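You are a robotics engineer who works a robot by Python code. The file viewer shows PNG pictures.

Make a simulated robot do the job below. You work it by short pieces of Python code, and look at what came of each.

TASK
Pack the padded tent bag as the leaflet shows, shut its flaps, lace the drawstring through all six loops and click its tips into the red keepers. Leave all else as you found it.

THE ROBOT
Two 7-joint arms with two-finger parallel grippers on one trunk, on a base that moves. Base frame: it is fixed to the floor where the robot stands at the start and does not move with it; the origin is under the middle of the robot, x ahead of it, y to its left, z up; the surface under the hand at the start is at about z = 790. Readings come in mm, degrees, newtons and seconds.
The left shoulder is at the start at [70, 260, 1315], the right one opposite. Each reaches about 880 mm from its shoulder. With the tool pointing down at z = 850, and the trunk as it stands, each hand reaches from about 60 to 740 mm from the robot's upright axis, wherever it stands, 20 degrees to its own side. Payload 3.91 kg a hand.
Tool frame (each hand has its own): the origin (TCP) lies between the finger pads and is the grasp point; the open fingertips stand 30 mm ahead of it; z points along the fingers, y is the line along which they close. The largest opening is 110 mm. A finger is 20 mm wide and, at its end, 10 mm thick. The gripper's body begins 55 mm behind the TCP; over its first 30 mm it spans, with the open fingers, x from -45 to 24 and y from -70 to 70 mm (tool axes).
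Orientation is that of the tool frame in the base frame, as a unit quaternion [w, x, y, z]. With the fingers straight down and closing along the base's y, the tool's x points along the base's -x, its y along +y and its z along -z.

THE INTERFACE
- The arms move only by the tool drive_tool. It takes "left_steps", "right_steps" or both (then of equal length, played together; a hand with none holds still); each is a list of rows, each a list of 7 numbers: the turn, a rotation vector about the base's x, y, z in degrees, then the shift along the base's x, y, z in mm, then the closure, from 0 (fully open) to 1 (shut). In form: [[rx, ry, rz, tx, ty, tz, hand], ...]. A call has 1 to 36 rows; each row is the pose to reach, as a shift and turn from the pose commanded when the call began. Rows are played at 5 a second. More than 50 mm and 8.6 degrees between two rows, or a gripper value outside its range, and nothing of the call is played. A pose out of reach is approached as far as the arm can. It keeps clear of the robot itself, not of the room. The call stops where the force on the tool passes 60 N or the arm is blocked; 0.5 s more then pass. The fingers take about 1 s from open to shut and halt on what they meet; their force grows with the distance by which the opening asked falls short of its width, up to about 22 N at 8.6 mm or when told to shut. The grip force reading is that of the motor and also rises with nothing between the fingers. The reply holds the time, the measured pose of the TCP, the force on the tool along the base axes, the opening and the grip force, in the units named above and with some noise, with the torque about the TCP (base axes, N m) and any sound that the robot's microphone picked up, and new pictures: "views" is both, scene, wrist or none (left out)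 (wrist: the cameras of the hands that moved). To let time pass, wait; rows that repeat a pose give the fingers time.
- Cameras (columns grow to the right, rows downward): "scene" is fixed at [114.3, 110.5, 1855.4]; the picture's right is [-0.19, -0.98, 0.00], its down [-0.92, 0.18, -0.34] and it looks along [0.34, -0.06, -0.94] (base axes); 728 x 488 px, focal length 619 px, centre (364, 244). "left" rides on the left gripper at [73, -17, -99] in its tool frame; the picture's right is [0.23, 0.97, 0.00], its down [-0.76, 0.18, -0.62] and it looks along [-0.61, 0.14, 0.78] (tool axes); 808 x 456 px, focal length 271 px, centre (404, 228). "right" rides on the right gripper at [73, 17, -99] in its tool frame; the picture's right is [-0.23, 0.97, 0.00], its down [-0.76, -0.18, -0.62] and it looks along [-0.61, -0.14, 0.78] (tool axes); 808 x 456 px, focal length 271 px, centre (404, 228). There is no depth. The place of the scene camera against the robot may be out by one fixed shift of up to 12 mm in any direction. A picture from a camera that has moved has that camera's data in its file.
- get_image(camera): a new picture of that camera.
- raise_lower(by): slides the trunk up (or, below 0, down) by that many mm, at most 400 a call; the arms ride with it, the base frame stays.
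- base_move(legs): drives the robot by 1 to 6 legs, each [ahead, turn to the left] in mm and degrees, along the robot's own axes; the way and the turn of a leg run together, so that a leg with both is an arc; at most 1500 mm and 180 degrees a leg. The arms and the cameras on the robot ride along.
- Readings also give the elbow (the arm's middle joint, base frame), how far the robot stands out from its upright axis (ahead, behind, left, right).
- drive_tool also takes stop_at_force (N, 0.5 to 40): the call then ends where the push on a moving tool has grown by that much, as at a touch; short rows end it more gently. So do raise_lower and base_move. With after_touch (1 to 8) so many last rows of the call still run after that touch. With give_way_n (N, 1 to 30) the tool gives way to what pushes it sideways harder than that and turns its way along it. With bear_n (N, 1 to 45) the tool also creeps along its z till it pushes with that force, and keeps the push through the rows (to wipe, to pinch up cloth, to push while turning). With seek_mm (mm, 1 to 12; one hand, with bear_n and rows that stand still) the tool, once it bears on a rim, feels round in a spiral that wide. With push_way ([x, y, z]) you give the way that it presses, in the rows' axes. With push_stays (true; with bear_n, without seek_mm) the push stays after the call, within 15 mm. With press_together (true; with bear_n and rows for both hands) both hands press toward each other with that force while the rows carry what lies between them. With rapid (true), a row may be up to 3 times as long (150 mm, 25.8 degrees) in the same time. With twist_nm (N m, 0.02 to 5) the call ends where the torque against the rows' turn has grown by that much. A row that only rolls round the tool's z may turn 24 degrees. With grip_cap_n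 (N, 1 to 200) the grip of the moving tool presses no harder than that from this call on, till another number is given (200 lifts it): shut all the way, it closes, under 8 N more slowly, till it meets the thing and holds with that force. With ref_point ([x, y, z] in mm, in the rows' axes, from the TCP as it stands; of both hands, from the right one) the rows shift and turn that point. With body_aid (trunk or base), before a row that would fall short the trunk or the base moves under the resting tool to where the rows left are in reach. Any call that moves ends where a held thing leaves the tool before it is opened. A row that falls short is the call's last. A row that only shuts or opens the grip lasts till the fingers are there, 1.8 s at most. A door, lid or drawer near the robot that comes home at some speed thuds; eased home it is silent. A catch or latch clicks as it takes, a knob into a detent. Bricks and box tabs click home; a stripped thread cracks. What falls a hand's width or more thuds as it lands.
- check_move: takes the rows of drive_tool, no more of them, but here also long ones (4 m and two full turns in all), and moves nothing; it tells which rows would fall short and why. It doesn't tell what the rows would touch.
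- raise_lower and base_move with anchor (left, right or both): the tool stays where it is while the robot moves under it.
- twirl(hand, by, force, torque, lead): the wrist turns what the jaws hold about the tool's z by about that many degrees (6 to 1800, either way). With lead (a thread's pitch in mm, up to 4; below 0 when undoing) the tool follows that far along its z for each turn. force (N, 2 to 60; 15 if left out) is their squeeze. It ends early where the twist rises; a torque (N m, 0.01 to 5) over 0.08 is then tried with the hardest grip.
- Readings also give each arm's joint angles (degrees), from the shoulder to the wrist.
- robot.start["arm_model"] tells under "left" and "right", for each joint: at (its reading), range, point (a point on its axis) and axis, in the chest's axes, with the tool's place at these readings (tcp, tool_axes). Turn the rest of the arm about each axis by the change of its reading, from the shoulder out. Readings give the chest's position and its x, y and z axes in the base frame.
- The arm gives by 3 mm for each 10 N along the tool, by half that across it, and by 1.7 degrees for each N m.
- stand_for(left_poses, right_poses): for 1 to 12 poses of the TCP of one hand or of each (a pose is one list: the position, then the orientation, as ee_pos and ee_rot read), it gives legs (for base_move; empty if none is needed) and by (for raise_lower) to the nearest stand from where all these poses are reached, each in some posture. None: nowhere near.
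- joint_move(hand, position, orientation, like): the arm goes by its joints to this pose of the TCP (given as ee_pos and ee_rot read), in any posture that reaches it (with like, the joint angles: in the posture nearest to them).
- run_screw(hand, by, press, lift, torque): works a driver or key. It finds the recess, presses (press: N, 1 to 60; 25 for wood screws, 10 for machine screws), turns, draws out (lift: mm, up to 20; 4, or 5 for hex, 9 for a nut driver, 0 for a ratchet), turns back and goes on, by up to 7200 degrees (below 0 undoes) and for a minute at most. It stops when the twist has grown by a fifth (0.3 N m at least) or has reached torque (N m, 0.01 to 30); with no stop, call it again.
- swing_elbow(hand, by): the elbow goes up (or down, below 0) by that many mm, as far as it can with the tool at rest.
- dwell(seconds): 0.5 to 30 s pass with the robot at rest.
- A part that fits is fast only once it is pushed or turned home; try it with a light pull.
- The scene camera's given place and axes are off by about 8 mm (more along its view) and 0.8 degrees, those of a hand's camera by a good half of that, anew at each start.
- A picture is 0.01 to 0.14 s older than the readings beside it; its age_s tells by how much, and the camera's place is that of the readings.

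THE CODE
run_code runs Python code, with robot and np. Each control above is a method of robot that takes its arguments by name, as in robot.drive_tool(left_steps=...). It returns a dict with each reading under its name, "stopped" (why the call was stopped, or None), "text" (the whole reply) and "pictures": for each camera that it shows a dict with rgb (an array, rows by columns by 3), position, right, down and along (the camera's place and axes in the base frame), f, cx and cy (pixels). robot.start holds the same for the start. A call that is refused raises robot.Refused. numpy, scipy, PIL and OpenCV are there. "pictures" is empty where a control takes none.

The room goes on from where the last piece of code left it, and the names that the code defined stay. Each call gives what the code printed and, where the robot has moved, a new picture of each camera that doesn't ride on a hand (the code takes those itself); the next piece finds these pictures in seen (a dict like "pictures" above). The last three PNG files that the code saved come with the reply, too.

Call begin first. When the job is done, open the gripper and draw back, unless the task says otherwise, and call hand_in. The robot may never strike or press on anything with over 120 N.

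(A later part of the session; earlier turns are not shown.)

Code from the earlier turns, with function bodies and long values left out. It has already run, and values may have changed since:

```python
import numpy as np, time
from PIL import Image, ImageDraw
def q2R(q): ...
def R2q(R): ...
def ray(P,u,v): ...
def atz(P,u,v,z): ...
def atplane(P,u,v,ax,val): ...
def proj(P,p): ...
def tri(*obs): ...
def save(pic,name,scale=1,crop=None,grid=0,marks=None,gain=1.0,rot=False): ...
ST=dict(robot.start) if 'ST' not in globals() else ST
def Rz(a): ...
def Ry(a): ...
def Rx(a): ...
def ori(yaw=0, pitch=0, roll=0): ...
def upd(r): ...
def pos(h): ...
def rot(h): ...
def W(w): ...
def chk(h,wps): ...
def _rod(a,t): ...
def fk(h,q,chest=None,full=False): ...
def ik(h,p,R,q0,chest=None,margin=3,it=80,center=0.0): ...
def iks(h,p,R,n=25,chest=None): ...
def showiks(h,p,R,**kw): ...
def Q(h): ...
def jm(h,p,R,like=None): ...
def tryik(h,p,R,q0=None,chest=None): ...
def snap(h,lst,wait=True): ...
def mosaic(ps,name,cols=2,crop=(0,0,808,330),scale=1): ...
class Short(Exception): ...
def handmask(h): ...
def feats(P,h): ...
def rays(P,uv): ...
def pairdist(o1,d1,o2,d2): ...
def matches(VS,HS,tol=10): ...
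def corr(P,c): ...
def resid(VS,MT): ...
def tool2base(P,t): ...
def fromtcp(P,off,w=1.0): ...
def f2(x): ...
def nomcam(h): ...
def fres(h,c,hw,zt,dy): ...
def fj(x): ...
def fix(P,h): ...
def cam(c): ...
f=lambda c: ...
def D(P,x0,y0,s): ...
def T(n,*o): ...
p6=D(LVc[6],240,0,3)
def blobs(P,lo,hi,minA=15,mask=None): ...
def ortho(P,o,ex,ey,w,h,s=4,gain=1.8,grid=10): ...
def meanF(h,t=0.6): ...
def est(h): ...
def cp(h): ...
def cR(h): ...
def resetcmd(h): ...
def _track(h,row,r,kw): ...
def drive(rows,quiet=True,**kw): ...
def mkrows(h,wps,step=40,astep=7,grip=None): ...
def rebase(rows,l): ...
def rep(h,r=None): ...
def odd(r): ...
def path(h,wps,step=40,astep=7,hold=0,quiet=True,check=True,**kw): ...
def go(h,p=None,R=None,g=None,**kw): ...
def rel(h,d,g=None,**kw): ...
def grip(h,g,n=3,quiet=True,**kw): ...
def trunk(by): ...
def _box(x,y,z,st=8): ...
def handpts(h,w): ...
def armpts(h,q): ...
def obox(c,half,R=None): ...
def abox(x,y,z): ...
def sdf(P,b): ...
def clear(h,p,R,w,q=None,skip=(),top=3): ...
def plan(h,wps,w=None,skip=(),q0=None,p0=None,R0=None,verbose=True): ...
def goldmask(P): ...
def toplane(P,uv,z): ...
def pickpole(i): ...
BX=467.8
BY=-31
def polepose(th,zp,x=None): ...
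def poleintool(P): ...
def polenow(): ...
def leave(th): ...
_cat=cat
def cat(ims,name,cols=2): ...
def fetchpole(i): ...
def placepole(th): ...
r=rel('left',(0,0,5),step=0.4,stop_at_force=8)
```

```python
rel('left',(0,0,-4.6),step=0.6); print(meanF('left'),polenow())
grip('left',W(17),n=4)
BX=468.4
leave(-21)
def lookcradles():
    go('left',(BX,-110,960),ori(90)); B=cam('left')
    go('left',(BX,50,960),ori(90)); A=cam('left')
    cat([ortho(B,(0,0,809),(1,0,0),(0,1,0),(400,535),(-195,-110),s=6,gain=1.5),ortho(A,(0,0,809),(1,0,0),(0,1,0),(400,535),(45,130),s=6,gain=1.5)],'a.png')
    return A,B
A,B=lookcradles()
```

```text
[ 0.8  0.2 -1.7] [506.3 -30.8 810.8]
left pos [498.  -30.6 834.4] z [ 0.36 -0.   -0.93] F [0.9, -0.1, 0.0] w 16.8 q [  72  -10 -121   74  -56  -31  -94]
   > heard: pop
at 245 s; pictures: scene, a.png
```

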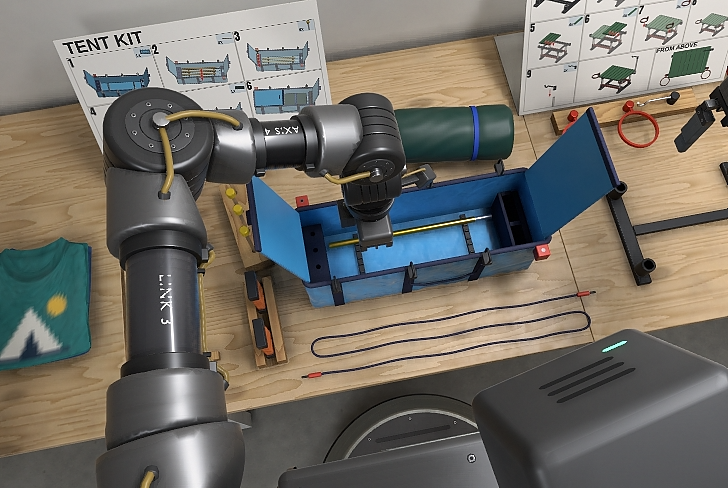

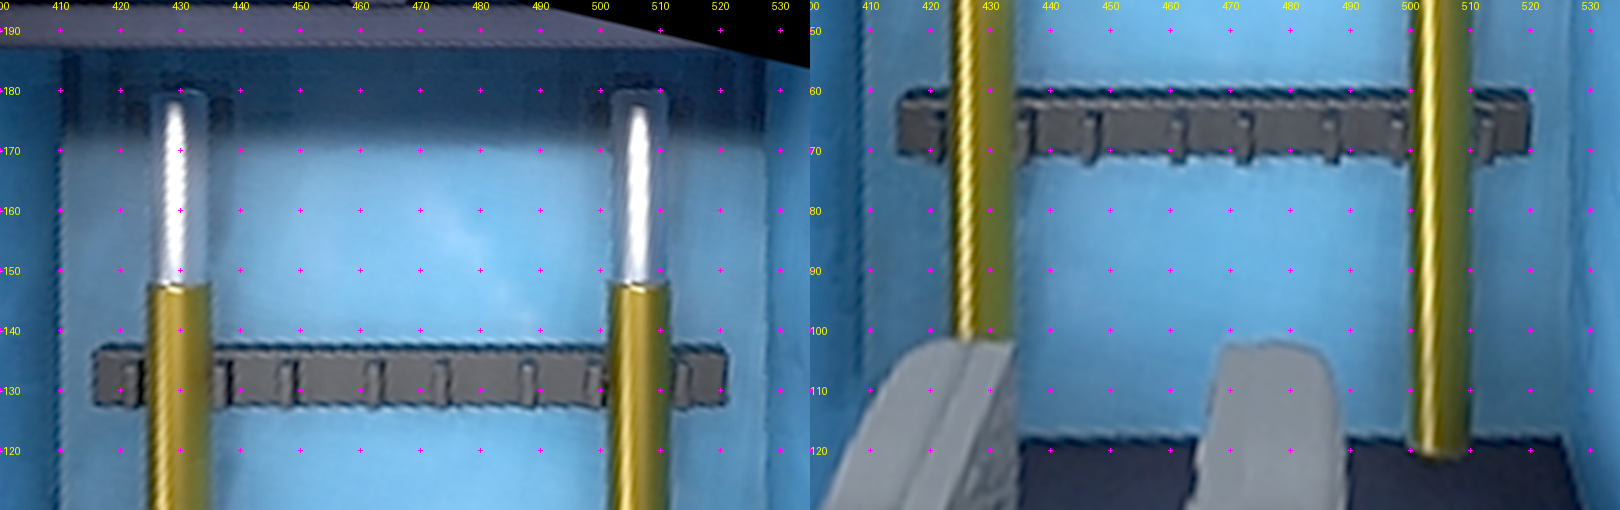

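```python
def meanF(h,t=0.6):
    r=upd(robot.dwell(seconds=t))
    if odd(r): rep(h,r)
    return np.array(ST[h+'_ft_force'])
BX=468.0
def presspose(th,zp):
    R=Ry(th)*ori(90); z=R.apply([0,0,1]); return np.array([BX+114*z[0],BY,zp])-35.5*z,R
def pressnow(): return np.round(est('left')+rot('left').apply((0,0,35.5)),1)
def press(th,F=8):
    s=np.sign(th); t0=s*min(8,abs(th))
    go('left',*presspose(t0,885),g=W(1),step=25)
    go('left',*presspose(t0,822),step=5,stop_at_force=4)
    if abs(th)>8: path('left',[presspose(s*t,822-(t-8)*0.4) for t in (12,16,abs(th))],step=2,astep=1,stop_at_force=4)
    r=rel('left',(0,0,-14),step=0.5,stop_at_force=2); print('touch',meanF('left'),pressnow())
    r=rel('left',(0,0,-8),step=0.5,stop_at_force=F); print('pressed',meanF('left'),pressnow())
def unpress(th):
    s=np.sign(th); rel('left',(0,0,6),step=2)
    if abs(th)>8: path('left',[presspose(s*t,822-(t-8)*0.4) for t in (16,12,8)],step=3,astep=1.5,stop_at_force=5)
    rel('left',(0,0,65),step=12)
go('left',(BX,BY,960),ori(90))
press(19.5); unpress(19.5)
press(-19.5); unpress(-19.5)
```

```text
left pos [442.  -32.1 842.1] z [-0.34  0.   -0.94] F [-1.0, -0.6, 1.5] w 0.1 q [  72  -15 -121   50  -66   21 -110]
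   > heard: snap
   > stopped in row 22 (left hand): the force on the tool changed by as much as was asked; the commanded pose now lies on the row's line, as far along as the tool got
touch [ 0.3 -0.1  0.8] [429.5 -31.9 809.6]
left pos [442.5 -32.  842. ] z [-0.34  0.   -0.94] F [-0.1, -0.9, 1.3] w 0.1 q [  72  -15 -121   50  -66   21 -110]
   > stopped in row 8 (left hand): the force on the tool changed by as much as was asked; the commanded pose now lies on the row's line, as far along as the tool got
pressed [-0.8  1.3  1.6] [430.  -31.7 809.5]
left pos [494.2 -31.1 842.6] z [ 0.34 -0.   -0.94] F [-0.1, -0.8, -0.5] w 0.1 q [  74  -10 -120   76  -58  -29  -93]
   > heard: snap
   > stopped in row 19 (left hand): the force on the tool changed by as much as was asked; the commanded pose now lies on the row's line, as far along as the tool got
touch [-0.1  0.7  0.7] [505.8 -30.7 809.5]
left pos [494.3 -31.4 842.7] z [ 0.34 -0.   -0.94] F [0.0, -0.7, 0.6] w 0.1 q [  74  -10 -120   75  -58  -29  -93]
   > stopped in row 9 (left hand): the force on the tool changed by as much as was asked; the commanded pose now lies on the row's line, as far along as the tool got
pressed [-1.1  0.2  1.4] [506.  -30.3 809.6]
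at 286 s; pictures: scene
```

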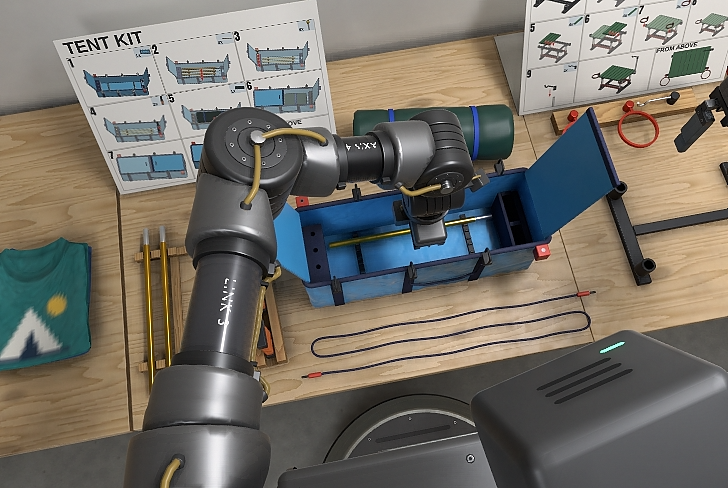

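```python
fetchpole(2)
ok=placepole(7.05); print(ok)
if ok:
    r=rel('left',(0,0,-6),step=0.5,stop_at_force=6); print(meanF('left'),polenow())
```

```text
chest [1.1, -1.2, 1418.4] None
width 9.9 22.1 [ 0.6  0.3 -1.2] [449.97627376 416.60670582 834.42103353]
[0.3 0.  1. ] 9.9
chest [0.2, 0.1, 1340.8] None
[455.  -31.7 821. ]
left pos [458.6 -32.3 838.3] z [-0.13 -0.   -0.99] F [-0.5, 0.3, -1.0] w 9.9 q [  75  -13 -124   62  -58    7 -101]
   > stopped in row 15 (left hand): the force on the tool changed by as much as was asked; the commanded pose now lies on the row's line, as far along as the tool got
[-0.4 -0.1  0.6] [0.01, 0.06, 0.02] [455.8 -31.8 814. ]
True
left pos [459.1 -31.5 834.7] z [-0.13 -0.   -0.99] F [-0.9, 0.2, -0.7] w 9.9 q [  74  -13 -124   62  -58    7 -101]
   > heard: snap
   > stopped in row 12 (left hand): the force on the tool changed by as much as was asked; the commanded pose now lies on the row's line, as far along as the tool got
[-0.4  0.3  0.1] [454.5 -30.9 810.6]
at 322 s; pictures: scene, b.png
```

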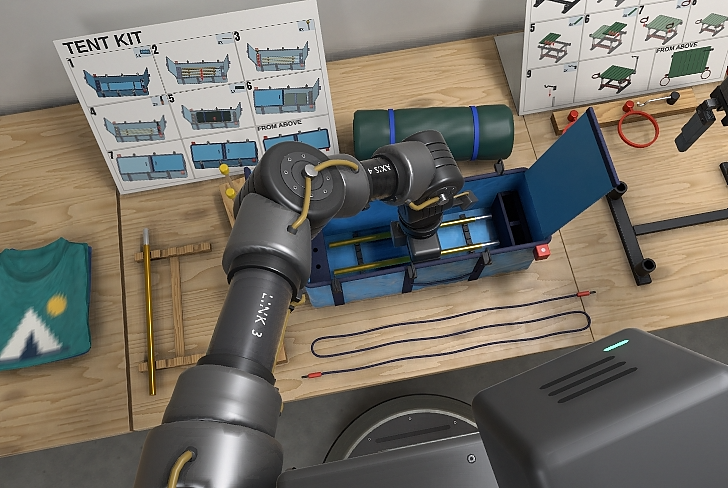

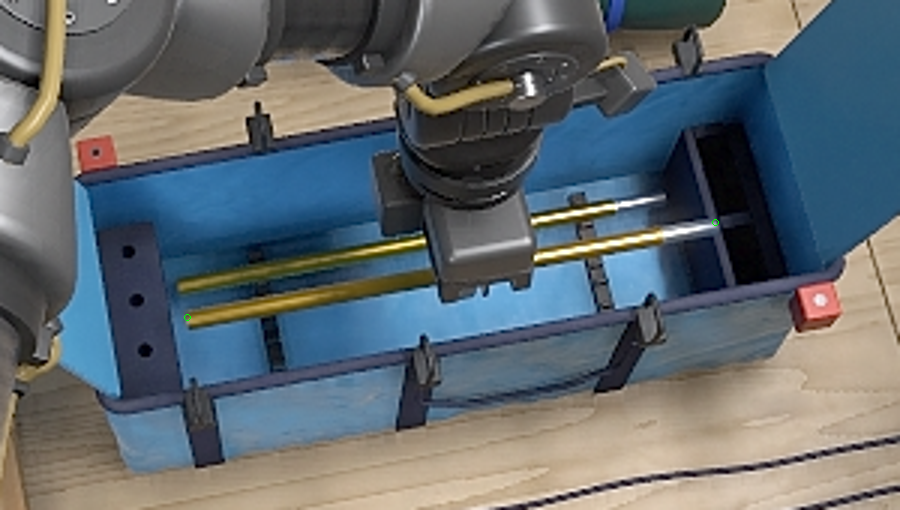

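```python
grip('left',W(15),n=4); leave(7)
fetchpole(3)
ok=placepole(-7.05); print(ok)
if ok:
    r=rel('left',(0,0,-6),step=0.5,stop_at_force=6); print(meanF('left'),polenow())
```

```text
chest [2.0, -0.5, 1421.2] None
width 10.0 22.2 [ 0.4  0.9 -0.3] [451.39095131 446.4341513  832.95979565]
[-0.4  0.6 -0.5] 10.0
chest [-0.4, -0.3, 1340.0] None
[480.8 -30.9 821.9]
left pos [478.  -30.6 834.1] z [ 0.12  0.   -0.99] F [-0.7, 0.9, -2.7] w 10.0 q [  73  -11 -122   69  -57  -12  -97]
   > heard: snap
   > stopped in row 20 (left hand): the force on the tool changed by as much as was asked; the commanded pose now lies on the row's line, as far along as the tool got
[-0.9  0.9 -2.7] [-0.01, 0.01, 0.0] [480.2 -30.8 809.7]
True
left pos [478.  -30.7 834.1] z [ 0.12  0.   -0.99] F [0.2, 0.3, 0.7] w 10.0 q [  73  -11 -122   69  -57  -12  -98]
   > stopped in row 7 (left hand): the force on the tool changed by as much as was asked; the commanded pose now lies on the row's line, as far along as the tool got
[-1.6  0.6  0.3] [480.2 -30.8 809.6]
at 362 s; pictures: scene, b.png
```

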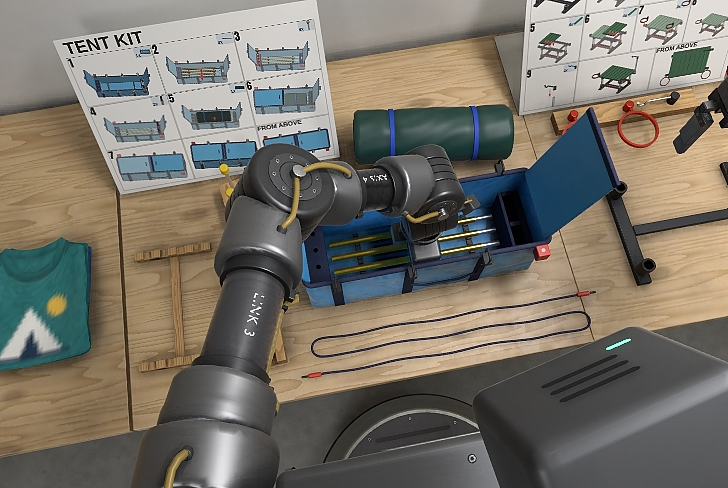

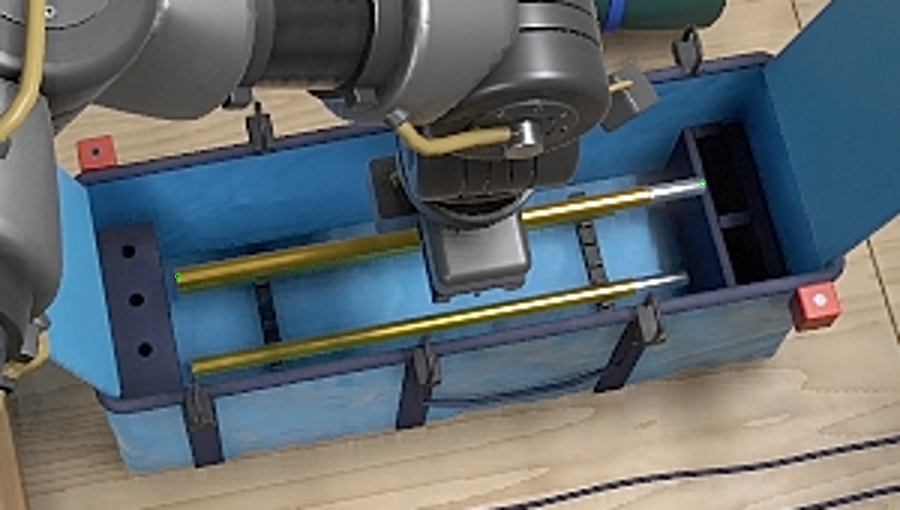

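```python
grip('left',W(14.5),n=4); leave(-7)
A,B=lookcradles()
for tilt in (15,25):
  for cz in (1340,1420):
    ch0=list(ST['chest position']); ST['chest position']=[0,0,cz]; R=Rx(tilt)*ori(90); z=R.apply([0,0,1]); print(tilt,cz)
    plan('left',[(np.array([x,141,zz])-22*z,R) for x,zz in((423,980),(423,895),(512,980),(512,895))],w=20,p0=(467,50,1000),R0=R)
    ST['chest position']=ch0
```

```text
15 1340
[ 423.  135. 1001.] ikerr 0.0 [  94    7 -114  112  -81   -1  -77] [(13.7, 'finger', 'flapL'), (19.4, 'finger', 'N1'), (28.9, 'body', 'flapL')]
[423. 135. 916.] ikerr 0.0 [  85    5 -120  102  -76  -10  -82] [(-3.3, 'finger', 'N1b'), (-2.4, 'finger', 'N1'), (-1.3, 'finger', 'wallN')]
[ 512.  135. 1001.] ikerr 0.0 [  95    6 -117   90  -79    3  -96] [(1.3, 'finger', 'wallL'), (5.8, 'finger', 'N1'), (6.5, 'finger', 'flapL')]
[512. 135. 916.] ikerr 0.0 [  86    3 -121   81  -73   -2 -100] [(-3.0, 'finger', 'keepL'), (-1.3, 'finger', 'wallF'), (1.3, 'finger', 'wallL')]
15 1420
[ 423.  135. 1001.] ikerr 0.1 [  85    6 -119  102  -78  -10  -82] [(13.7, 'finger', 'flapL'), (19.4, 'finger', 'N1'), (28.9, 'body', 'flapL')]
[423. 135. 916.] ikerr 0.0 [  75    4 -124   90  -71  -15  -90] [(-3.3, 'finger', 'N1b'), (-2.4, 'finger', 'N1'), (-1.3, 'finger', 'wallN')]
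[ 512.  135. 1001.] ikerr 0.0 [  86    4 -120   82  -74   -3 -101] [(1.3, 'finger', 'wallL'), (5.8, 'finger', 'N1'), (6.5, 'finger', 'flapL')]
[512. 135. 916.] ikerr 0.0 [  77    0 -125   68  -67   -5 -107] [(-3.0, 'finger', 'keepL'), (-1.3, 'finger', 'wallF'), (1.3, 'finger', 'wallL')]
25 1340
[ 423.  132. 1000.] ikerr 0.1 [  97   -3 -123  106  -80    6  -74] [(13.6, 'finger', 'flapL'), (19.7, 'finger', 'N1'), (36.5, 'finger', 'wallN')]
[423. 132. 915.] ikerr 0.0 [  87   -5 -129   96  -76   -1  -78] [(-3.6, 'finger', 'N1b'), (-2.2, 'finger', 'N1'), (-1.3, 'finger', 'wallN')]
[ 512.  132. 1000.] ikerr 0.0 [  98   -5 -127   85  -78   10  -94] [(0.6, 'finger', 'wallL'), (5.8, 'finger', 'N1'), (6.8, 'finger', 'N1b')]
[512. 132. 915.] ikerr 0.0 [  88   -8 -133   75  -73    6  -97] [(-2.8, 'finger', 'keepL'), (-1.3, 'finger', 'wallF'), (0.6, 'finger', 'wallL')]
25 1420
[ 423.  132. 1000.] ikerr 0.0 [  86   -4 -125   96  -81   -3  -79] [(13.6, 'finger', 'flapL'), (19.7, 'finger', 'N1'), (36.5, 'finger', 'wallN')]
[423. 132. 915.] ikerr 0.0 [  76   -6 -131   82  -75   -8  -86] [(-3.6, 'finger', 'N1b'), (-2.2, 'finger', 'N1'), (-1.3, 'finger', 'wallN')]
[ 512.  132. 1000.] ikerr 0.0 [  87   -6 -128   74  -78    3  -98] [(0.6, 'finger', 'wallL'), (5.8, 'finger', 'N1'), (6.8, 'finger', 'N1b')]
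[512. 132. 915.] ikerr 0.0 [  76  -10 -134   59  -71    2 -105] [(-2.8, 'finger', 'keepL'), (-1.3, 'finger', 'wallF'), (0.6, 'finger', 'wallL')]
at 369 s; pictures: scene, a.png
```

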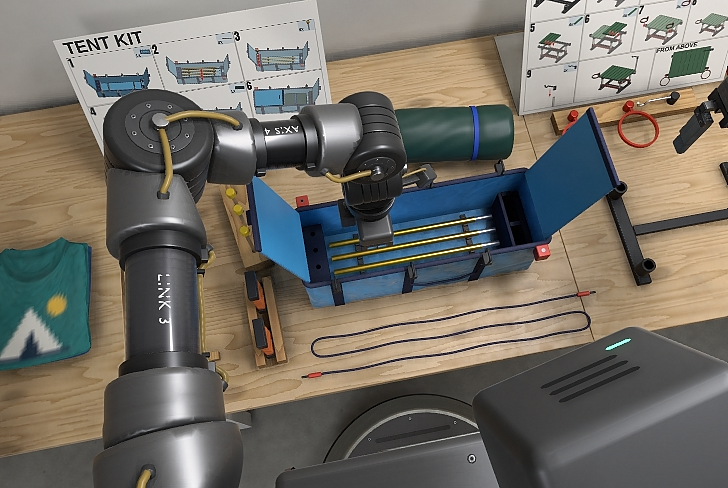

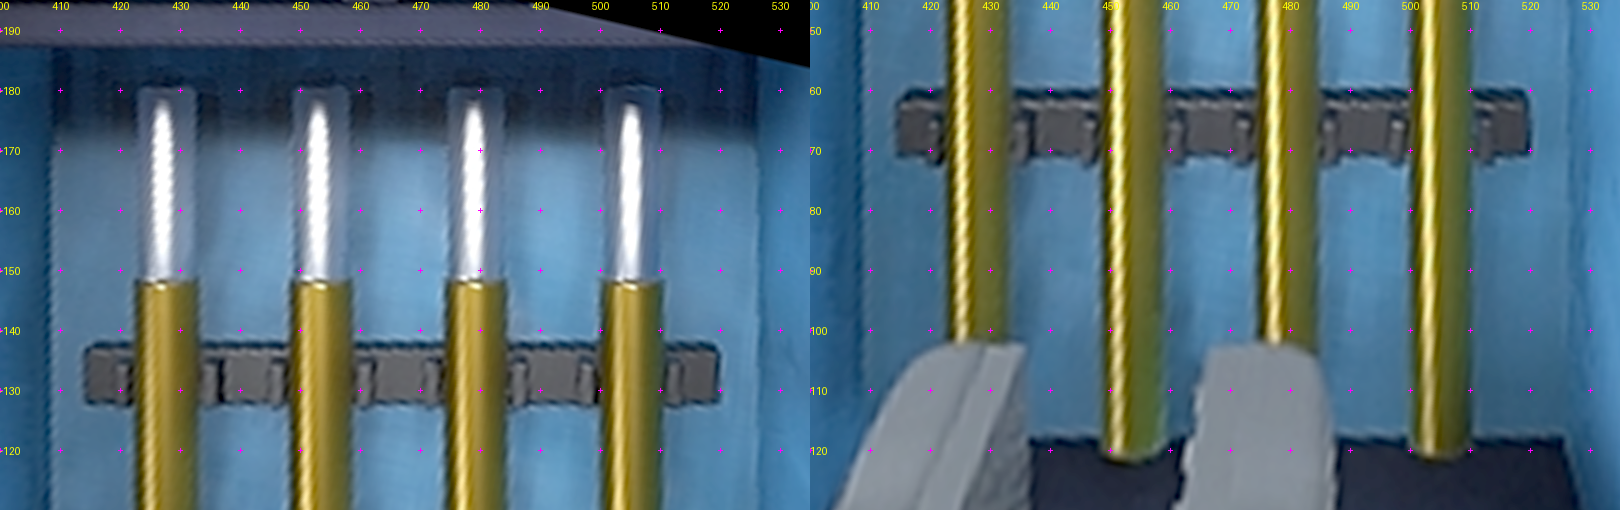

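```python
RP=Rx(20)*ori(90)
go('left',(467,120,975),RP,g=W(50)); HA=cam('left')
go('left',(467,60,1090),ori(90)); trunk(1420-ST['chest position'][2])
wps=[((460,100,1170),ori(130)),((480,330,1170),ori(180)),((500,330,1100),ori(-135)),((570,290,970),ori(-90,20))]
plan('left',wps,w=50); path('left',wps); GA=cam('left')
go('left',(570,330,940),ori(-90,35)); GB=cam('left')
go('left',(370,320,940),ori(-90,35)); WA=cam('left')
go('left',(370,275,980),ori(-90,15)); WB=cam('left')
save(HA,'a.png',4,(250,60,620,290),grid=10,gain=1.8)
cat([save(P,None,3,(190,30,690,290),grid=10,gain=1.3) for P in(GA,GB)],'b.png',1)
cat([save(P,None,3,(190,30,690,290),grid=10,gain=1.6) for P in(WA,WB)],'c.png',1)
```

```text
chest [-0.3, -1.5, 1417.9] None
[ 460.  100. 1170.] ikerr 0.1 [ 105   14 -108  112  -71    8  -43] [(83.7, 'finger', 'flapL'), (90.9, 'finger', 'tabL'), (129.2, 'body', 'flapL')]
[ 480.  330. 1170.] ikerr 0.0 [ 108   46 -114  113  -75    7  -25] [(32.2, 'finger', 'flapL'), (61.3, 'finger', 'tabL'), (117.2, 'body', 'flapL')]
[ 500.  330. 1100.] ikerr 0.0 [  97   44 -113  104  -71    1   14] [(76.8, 'finger', 'tabL'), (81.1, 'finger', 'flapL'), (96.2, 'body', 'flapL')]
[570. 290. 970.] ikerr 0.0 [  75   38 -105   71  -52   13   36] [(34.6, 'finger', 'pegs'), (73.6, 'body', 'flapL'), (79.2, 'body', 'tabL')]
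Traceback (most recent call last):
  File "code51", line 6, in <module>
    plan('left',wps,w=50); path('left',wps); GA=cam('left')
                           ~~~~^^^^^^^^^^^^
Short: left hand would fall short: row 4 (row 4: joint 3, 7 at its end (1 is at the shoulder); short by 61.0 mm and 125.0 degrees; another posture of the arm reaches the last pose; with body_aid the robot looks for a place from which the rows are in reach)
at 373 s; pictures: scene
```

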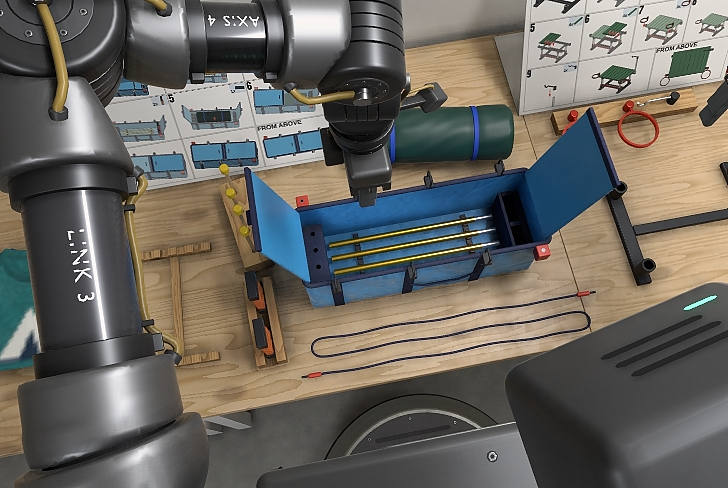

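```python
_path2=path
def path(h,wps,**kw):
    grp=[]; R=cR(h); tot=0; r=None
    for wp in wps:
        R1=R if len(wp)<2 or wp[1] is None else wp[1]; a=np.degrees((R1*R.inv()).magnitude()); R=R1
        if grp and tot+a>160:
            r=_path2(h,grp,**kw); grp=[]; tot=0
            if r['stopped']: return r
        grp.append(wp); tot+=a
    return _path2(h,grp,**kw)
path('left',wps); GA=cam('left')
go('left',(570,330,940),ori(-90,35)); GB=cam('left')
go('left',(370,320,940),ori(-90,35)); WA=cam('left')
go('left',(370,275,980),ori(-90,15)); WB=cam('left')
save(HA,'a.png',4,(250,60,620,290),grid=10,gain=1.8)
cat([save(P,None,3,(190,30,690,290),grid=10,gain=1.3) for P in(GA,GB)],'b.png',1)
cat([save(P,None,3,(190,30,690,290),grid=10,gain=1.6) for P in(WA,WB)],'c.png',1)
```

```text
at 383 s; pictures: scene, a.png, b.png, c.png
```

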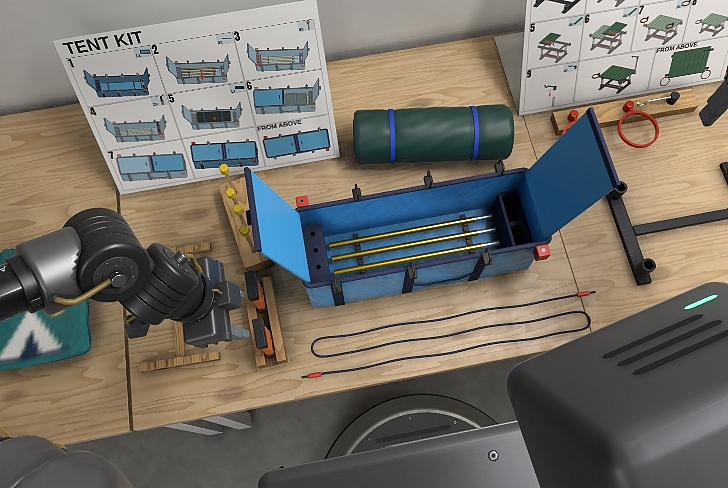

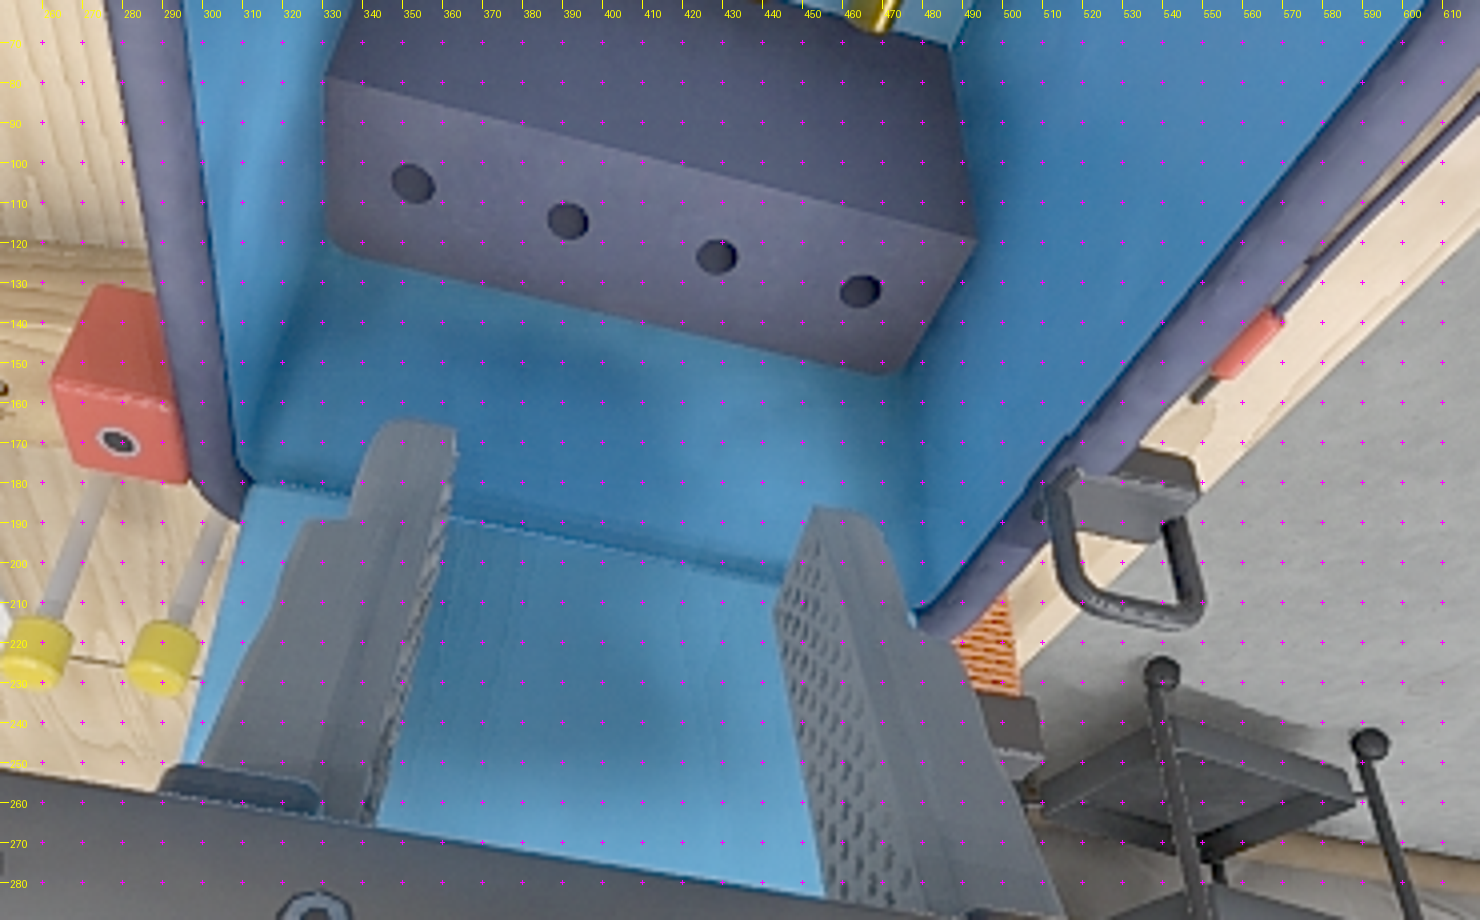

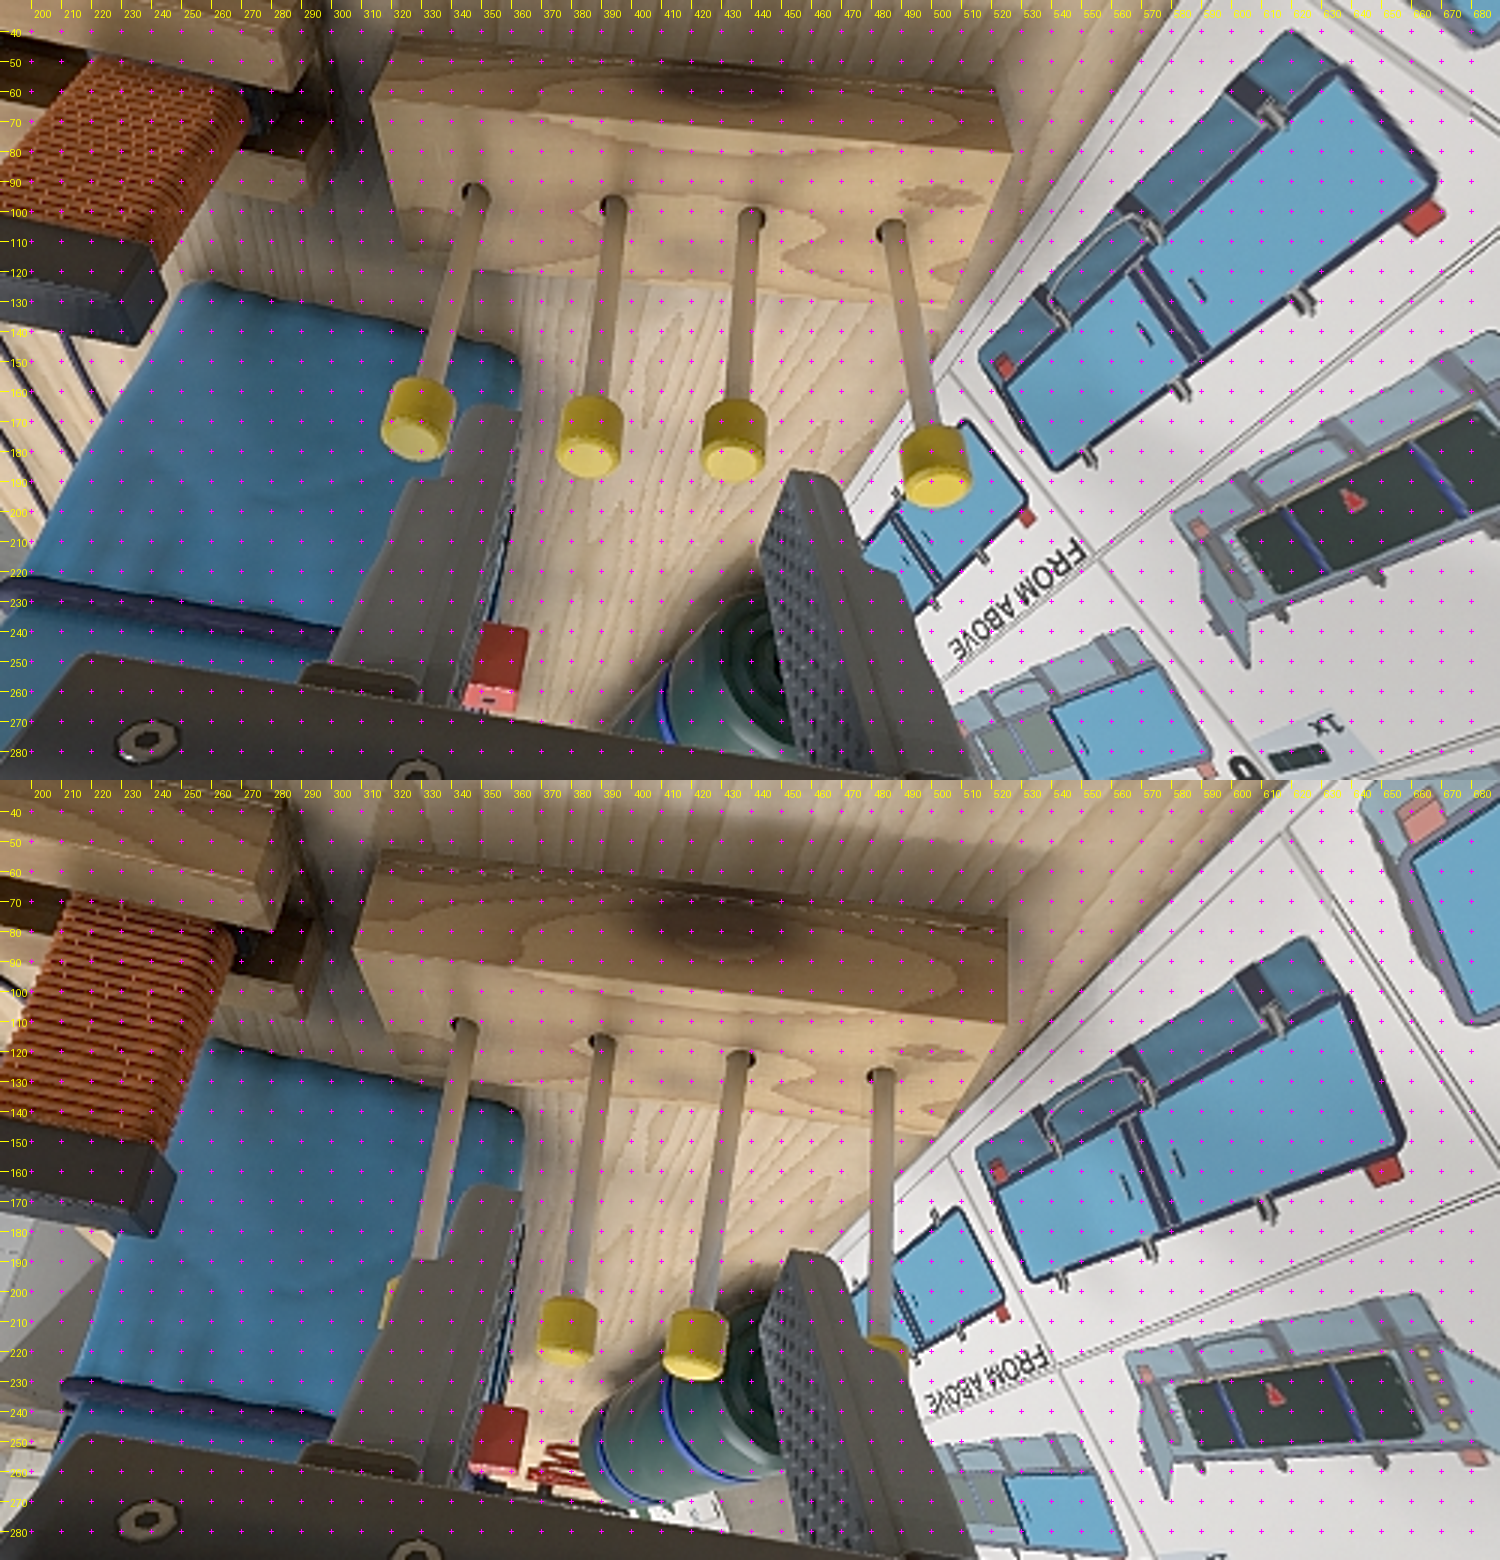

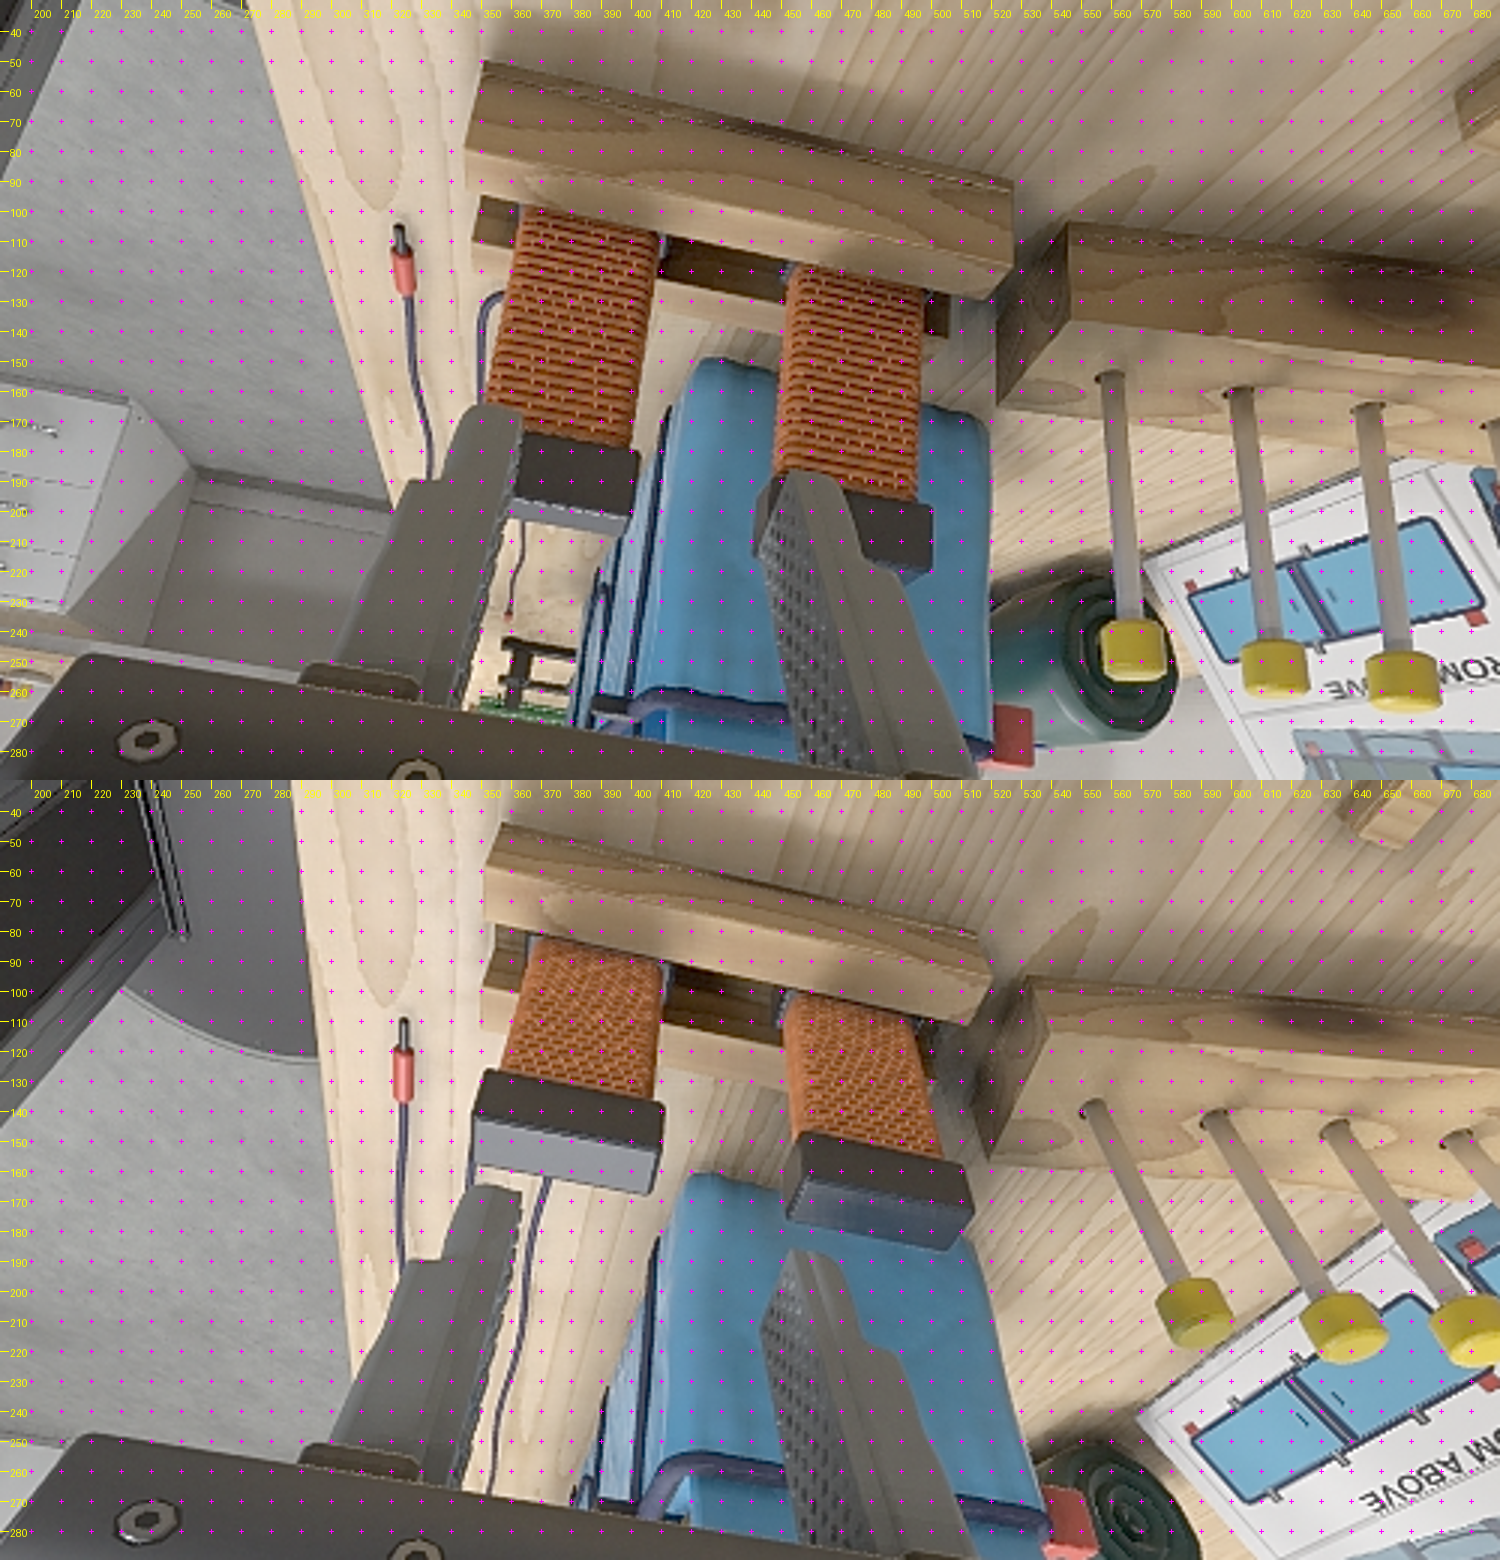

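```python
ga=D(GA,190,30,3); gb=D(GB,190,30-260,3); wa=D(WA,190,30,3); wb=D(WB,190,30-260,3); ha=D(HA,250,60,4)
CAP=[T('cap1',ga(418,418),wa(1132,650),wb(1194,1312)),T('cap2',ga(590,437),gb(567,1331),wa(1274,668),wb(1343,1326)),T('cap3',ga(734,441),gb(694,1344),wa(1403,681)),T('cap4',ga(935,466),p6(1381,551))]
HOL=[T('h1',ga(476,193),gb(464,1024),wa(1111,376),wb(1095,1106)),T('h2',ga(613,206),gb(601,1042),wa(1240,393),wb(1215,1118)),T('h3',ga(750,218),gb(740,1058),wa(1368,409),wb(1335,1128)),T('h4',ga(891,230),gb(881,1075),wb(1457,1138))]
print('cap dia',np.linalg.norm(atz(*ga(556,437),903)-atz(*ga(623,440),903)),'top',atplane(*ga(587,457),1,CAP[1][1]))
for p in [(413,184),(568,221),(716,257),(860,291)]: print(np.round(atz(*ha(*p),864),1))
print('hole dia',np.linalg.norm(atz(*ha(548,219),864)-atz(*ha(588,224),864)))
print('keeperL',atz(*ha(118,441),934))
T('W1 top front right',wa(636,517),wb(661,1150)); T('W1 top back right',wa(627,537),wb(650,1194)); T('W1 head bottom front right',wa(639,450),wb(663,1103))
T('W2 top front right',wa(932,566),wb(973,1212)); T('W2 head bottom front right',wa(931,505),wb(963,1165)); T('W2 head bottom front left',wa(762,478),wb(803,1133))
for p in [(475,1113),(661,1150),(650,1194),(472,1160),(797,1177),(973,1212),(950,1251),(787,1217)]: print(np.round(atz(*wb(*p),896),1))
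T('rail',wa(466,146),wb(487,857)); T('rail2',wa(1012,240),wb(992,974))
```

```text
cap1 [518.9 248.4 910.6] [0.3, 0.6, 0.8]
cap2 [558.8 254.3 911. ] [0.2, 1.5, 0.3, 1.4]
cap3 [591.  262.9 911.6] [0.5, 1.1, 0.8]
cap4 [644.5 258.8 901.2] [0.1, 0.1]
h1 [515.7 249.1 823.7] [0.2, 1.1, 0.4, 1.3]
h2 [554.9 255.6 824. ] [0.3, 1.2, 0.5, 1.4]
h3 [594.1 262.1 823.8] [0.4, 1.2, 0.5, 1.5]
h4 [634.1 268.6 823.2] [0.5, 1.6, 1.4]
cap dia 16.796211693786216 top [559.07736133 254.3        917.27222518]
[510.5 144.1 864. ]
[480.8 144.  864. ]
[451.3 144.  864. ]
[421.5 143.9 864. ]
hole dia 7.7123333447669085
keeperL [543.16191544 149.48133294 934.        ]
W1 top front right [372.9 255.5 902.5] [1.3, 1.3]
W1 top back right [373.1 242.3 903.2] [1.0, 1.0]
W1 head bottom front right [371.9 255.4 884.1] [0.6, 0.6]
W2 top front right [452.5 257.1 901. ] [0.9, 0.9]
W2 head bottom front right [451.7 258.2 884.3] [0.4, 0.4]
W2 head bottom front left [406.1 257.7 886.2] [1.0, 1.0]
[327. 249. 896.]
[372.5 250.5 896. ]
[373.1 236.2 896. ]
[327.1 234.6 896. ]
[407.4 251.7 896. ]
[454.7 253.3 896. ]
[456.3 239.2 896. ]
[409.8 238.5 896. ]
rail [315.7 273.3 820.4] [0.9, 0.9]
rail2 [466.9 272.9 806. ] [0.3, 0.3]
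at 383 s; pictures: none, as the robot has not moved
```

```python
CAP[3]=np.round(atz(*ga(935,466),911),1); print(CAP[3])
RG=ori(-90,20); ZG=RG.apply([0,0,1])
def capseen(P,z=911):
    out=[]
    for c,s in blobs(P,(22,140,100),(34,255,255),120): out.append(np.round(atz(P,c[0],c[1],z),1))
    return out
def pickpeg(i):
    c=np.array(CAP[i],float); c[2]=910
    p=c-22*ZG
    go('left',p+[0,0,45],RG,g=W(30))
    go('left',p+[0,0,15],RG,step=10,hold=1)
    P=cam('left'); print('seen',capseen(P))
    r=go('left',p,RG,step=3,stop_at_force=3)
    P2=cam('left')
    w=grip('left',1,n=4); print('width',w,meanF('left'))
    P3=cam('left')
    cat([save(Q_,None,3,(320,60,520,260),gain=1.3,marks=[c]) for Q_ in(P,P2,P3)],'a.png',3)
    r=rel('left',(0,0,40),step=3,stop_at_force=5); print(meanF('left'),ST['left_width'])
    if not r['stopped']: rel('left',(0,0,30),step=15)
    P=cam('left'); save(P,'b.png',5,(330,30,530,230),grid=10,gain=1.3); return P
go('left',(450,300,1010),RG)
PG=pickpeg(0)
```

```text
[638.1 268.6 911. ]
seen [array([518.8, 253.1, 911. ]), array([559.9, 253.6, 911. ]), array([591.6, 262.2, 911. ]), array([638.2, 268.2, 911. ])]
width 13.6 [ 0.1  0.2 -0.7]
[ 0.7  0.3 -0.1] 13.6
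at 394 s; pictures: scene, a.png, b.png
```

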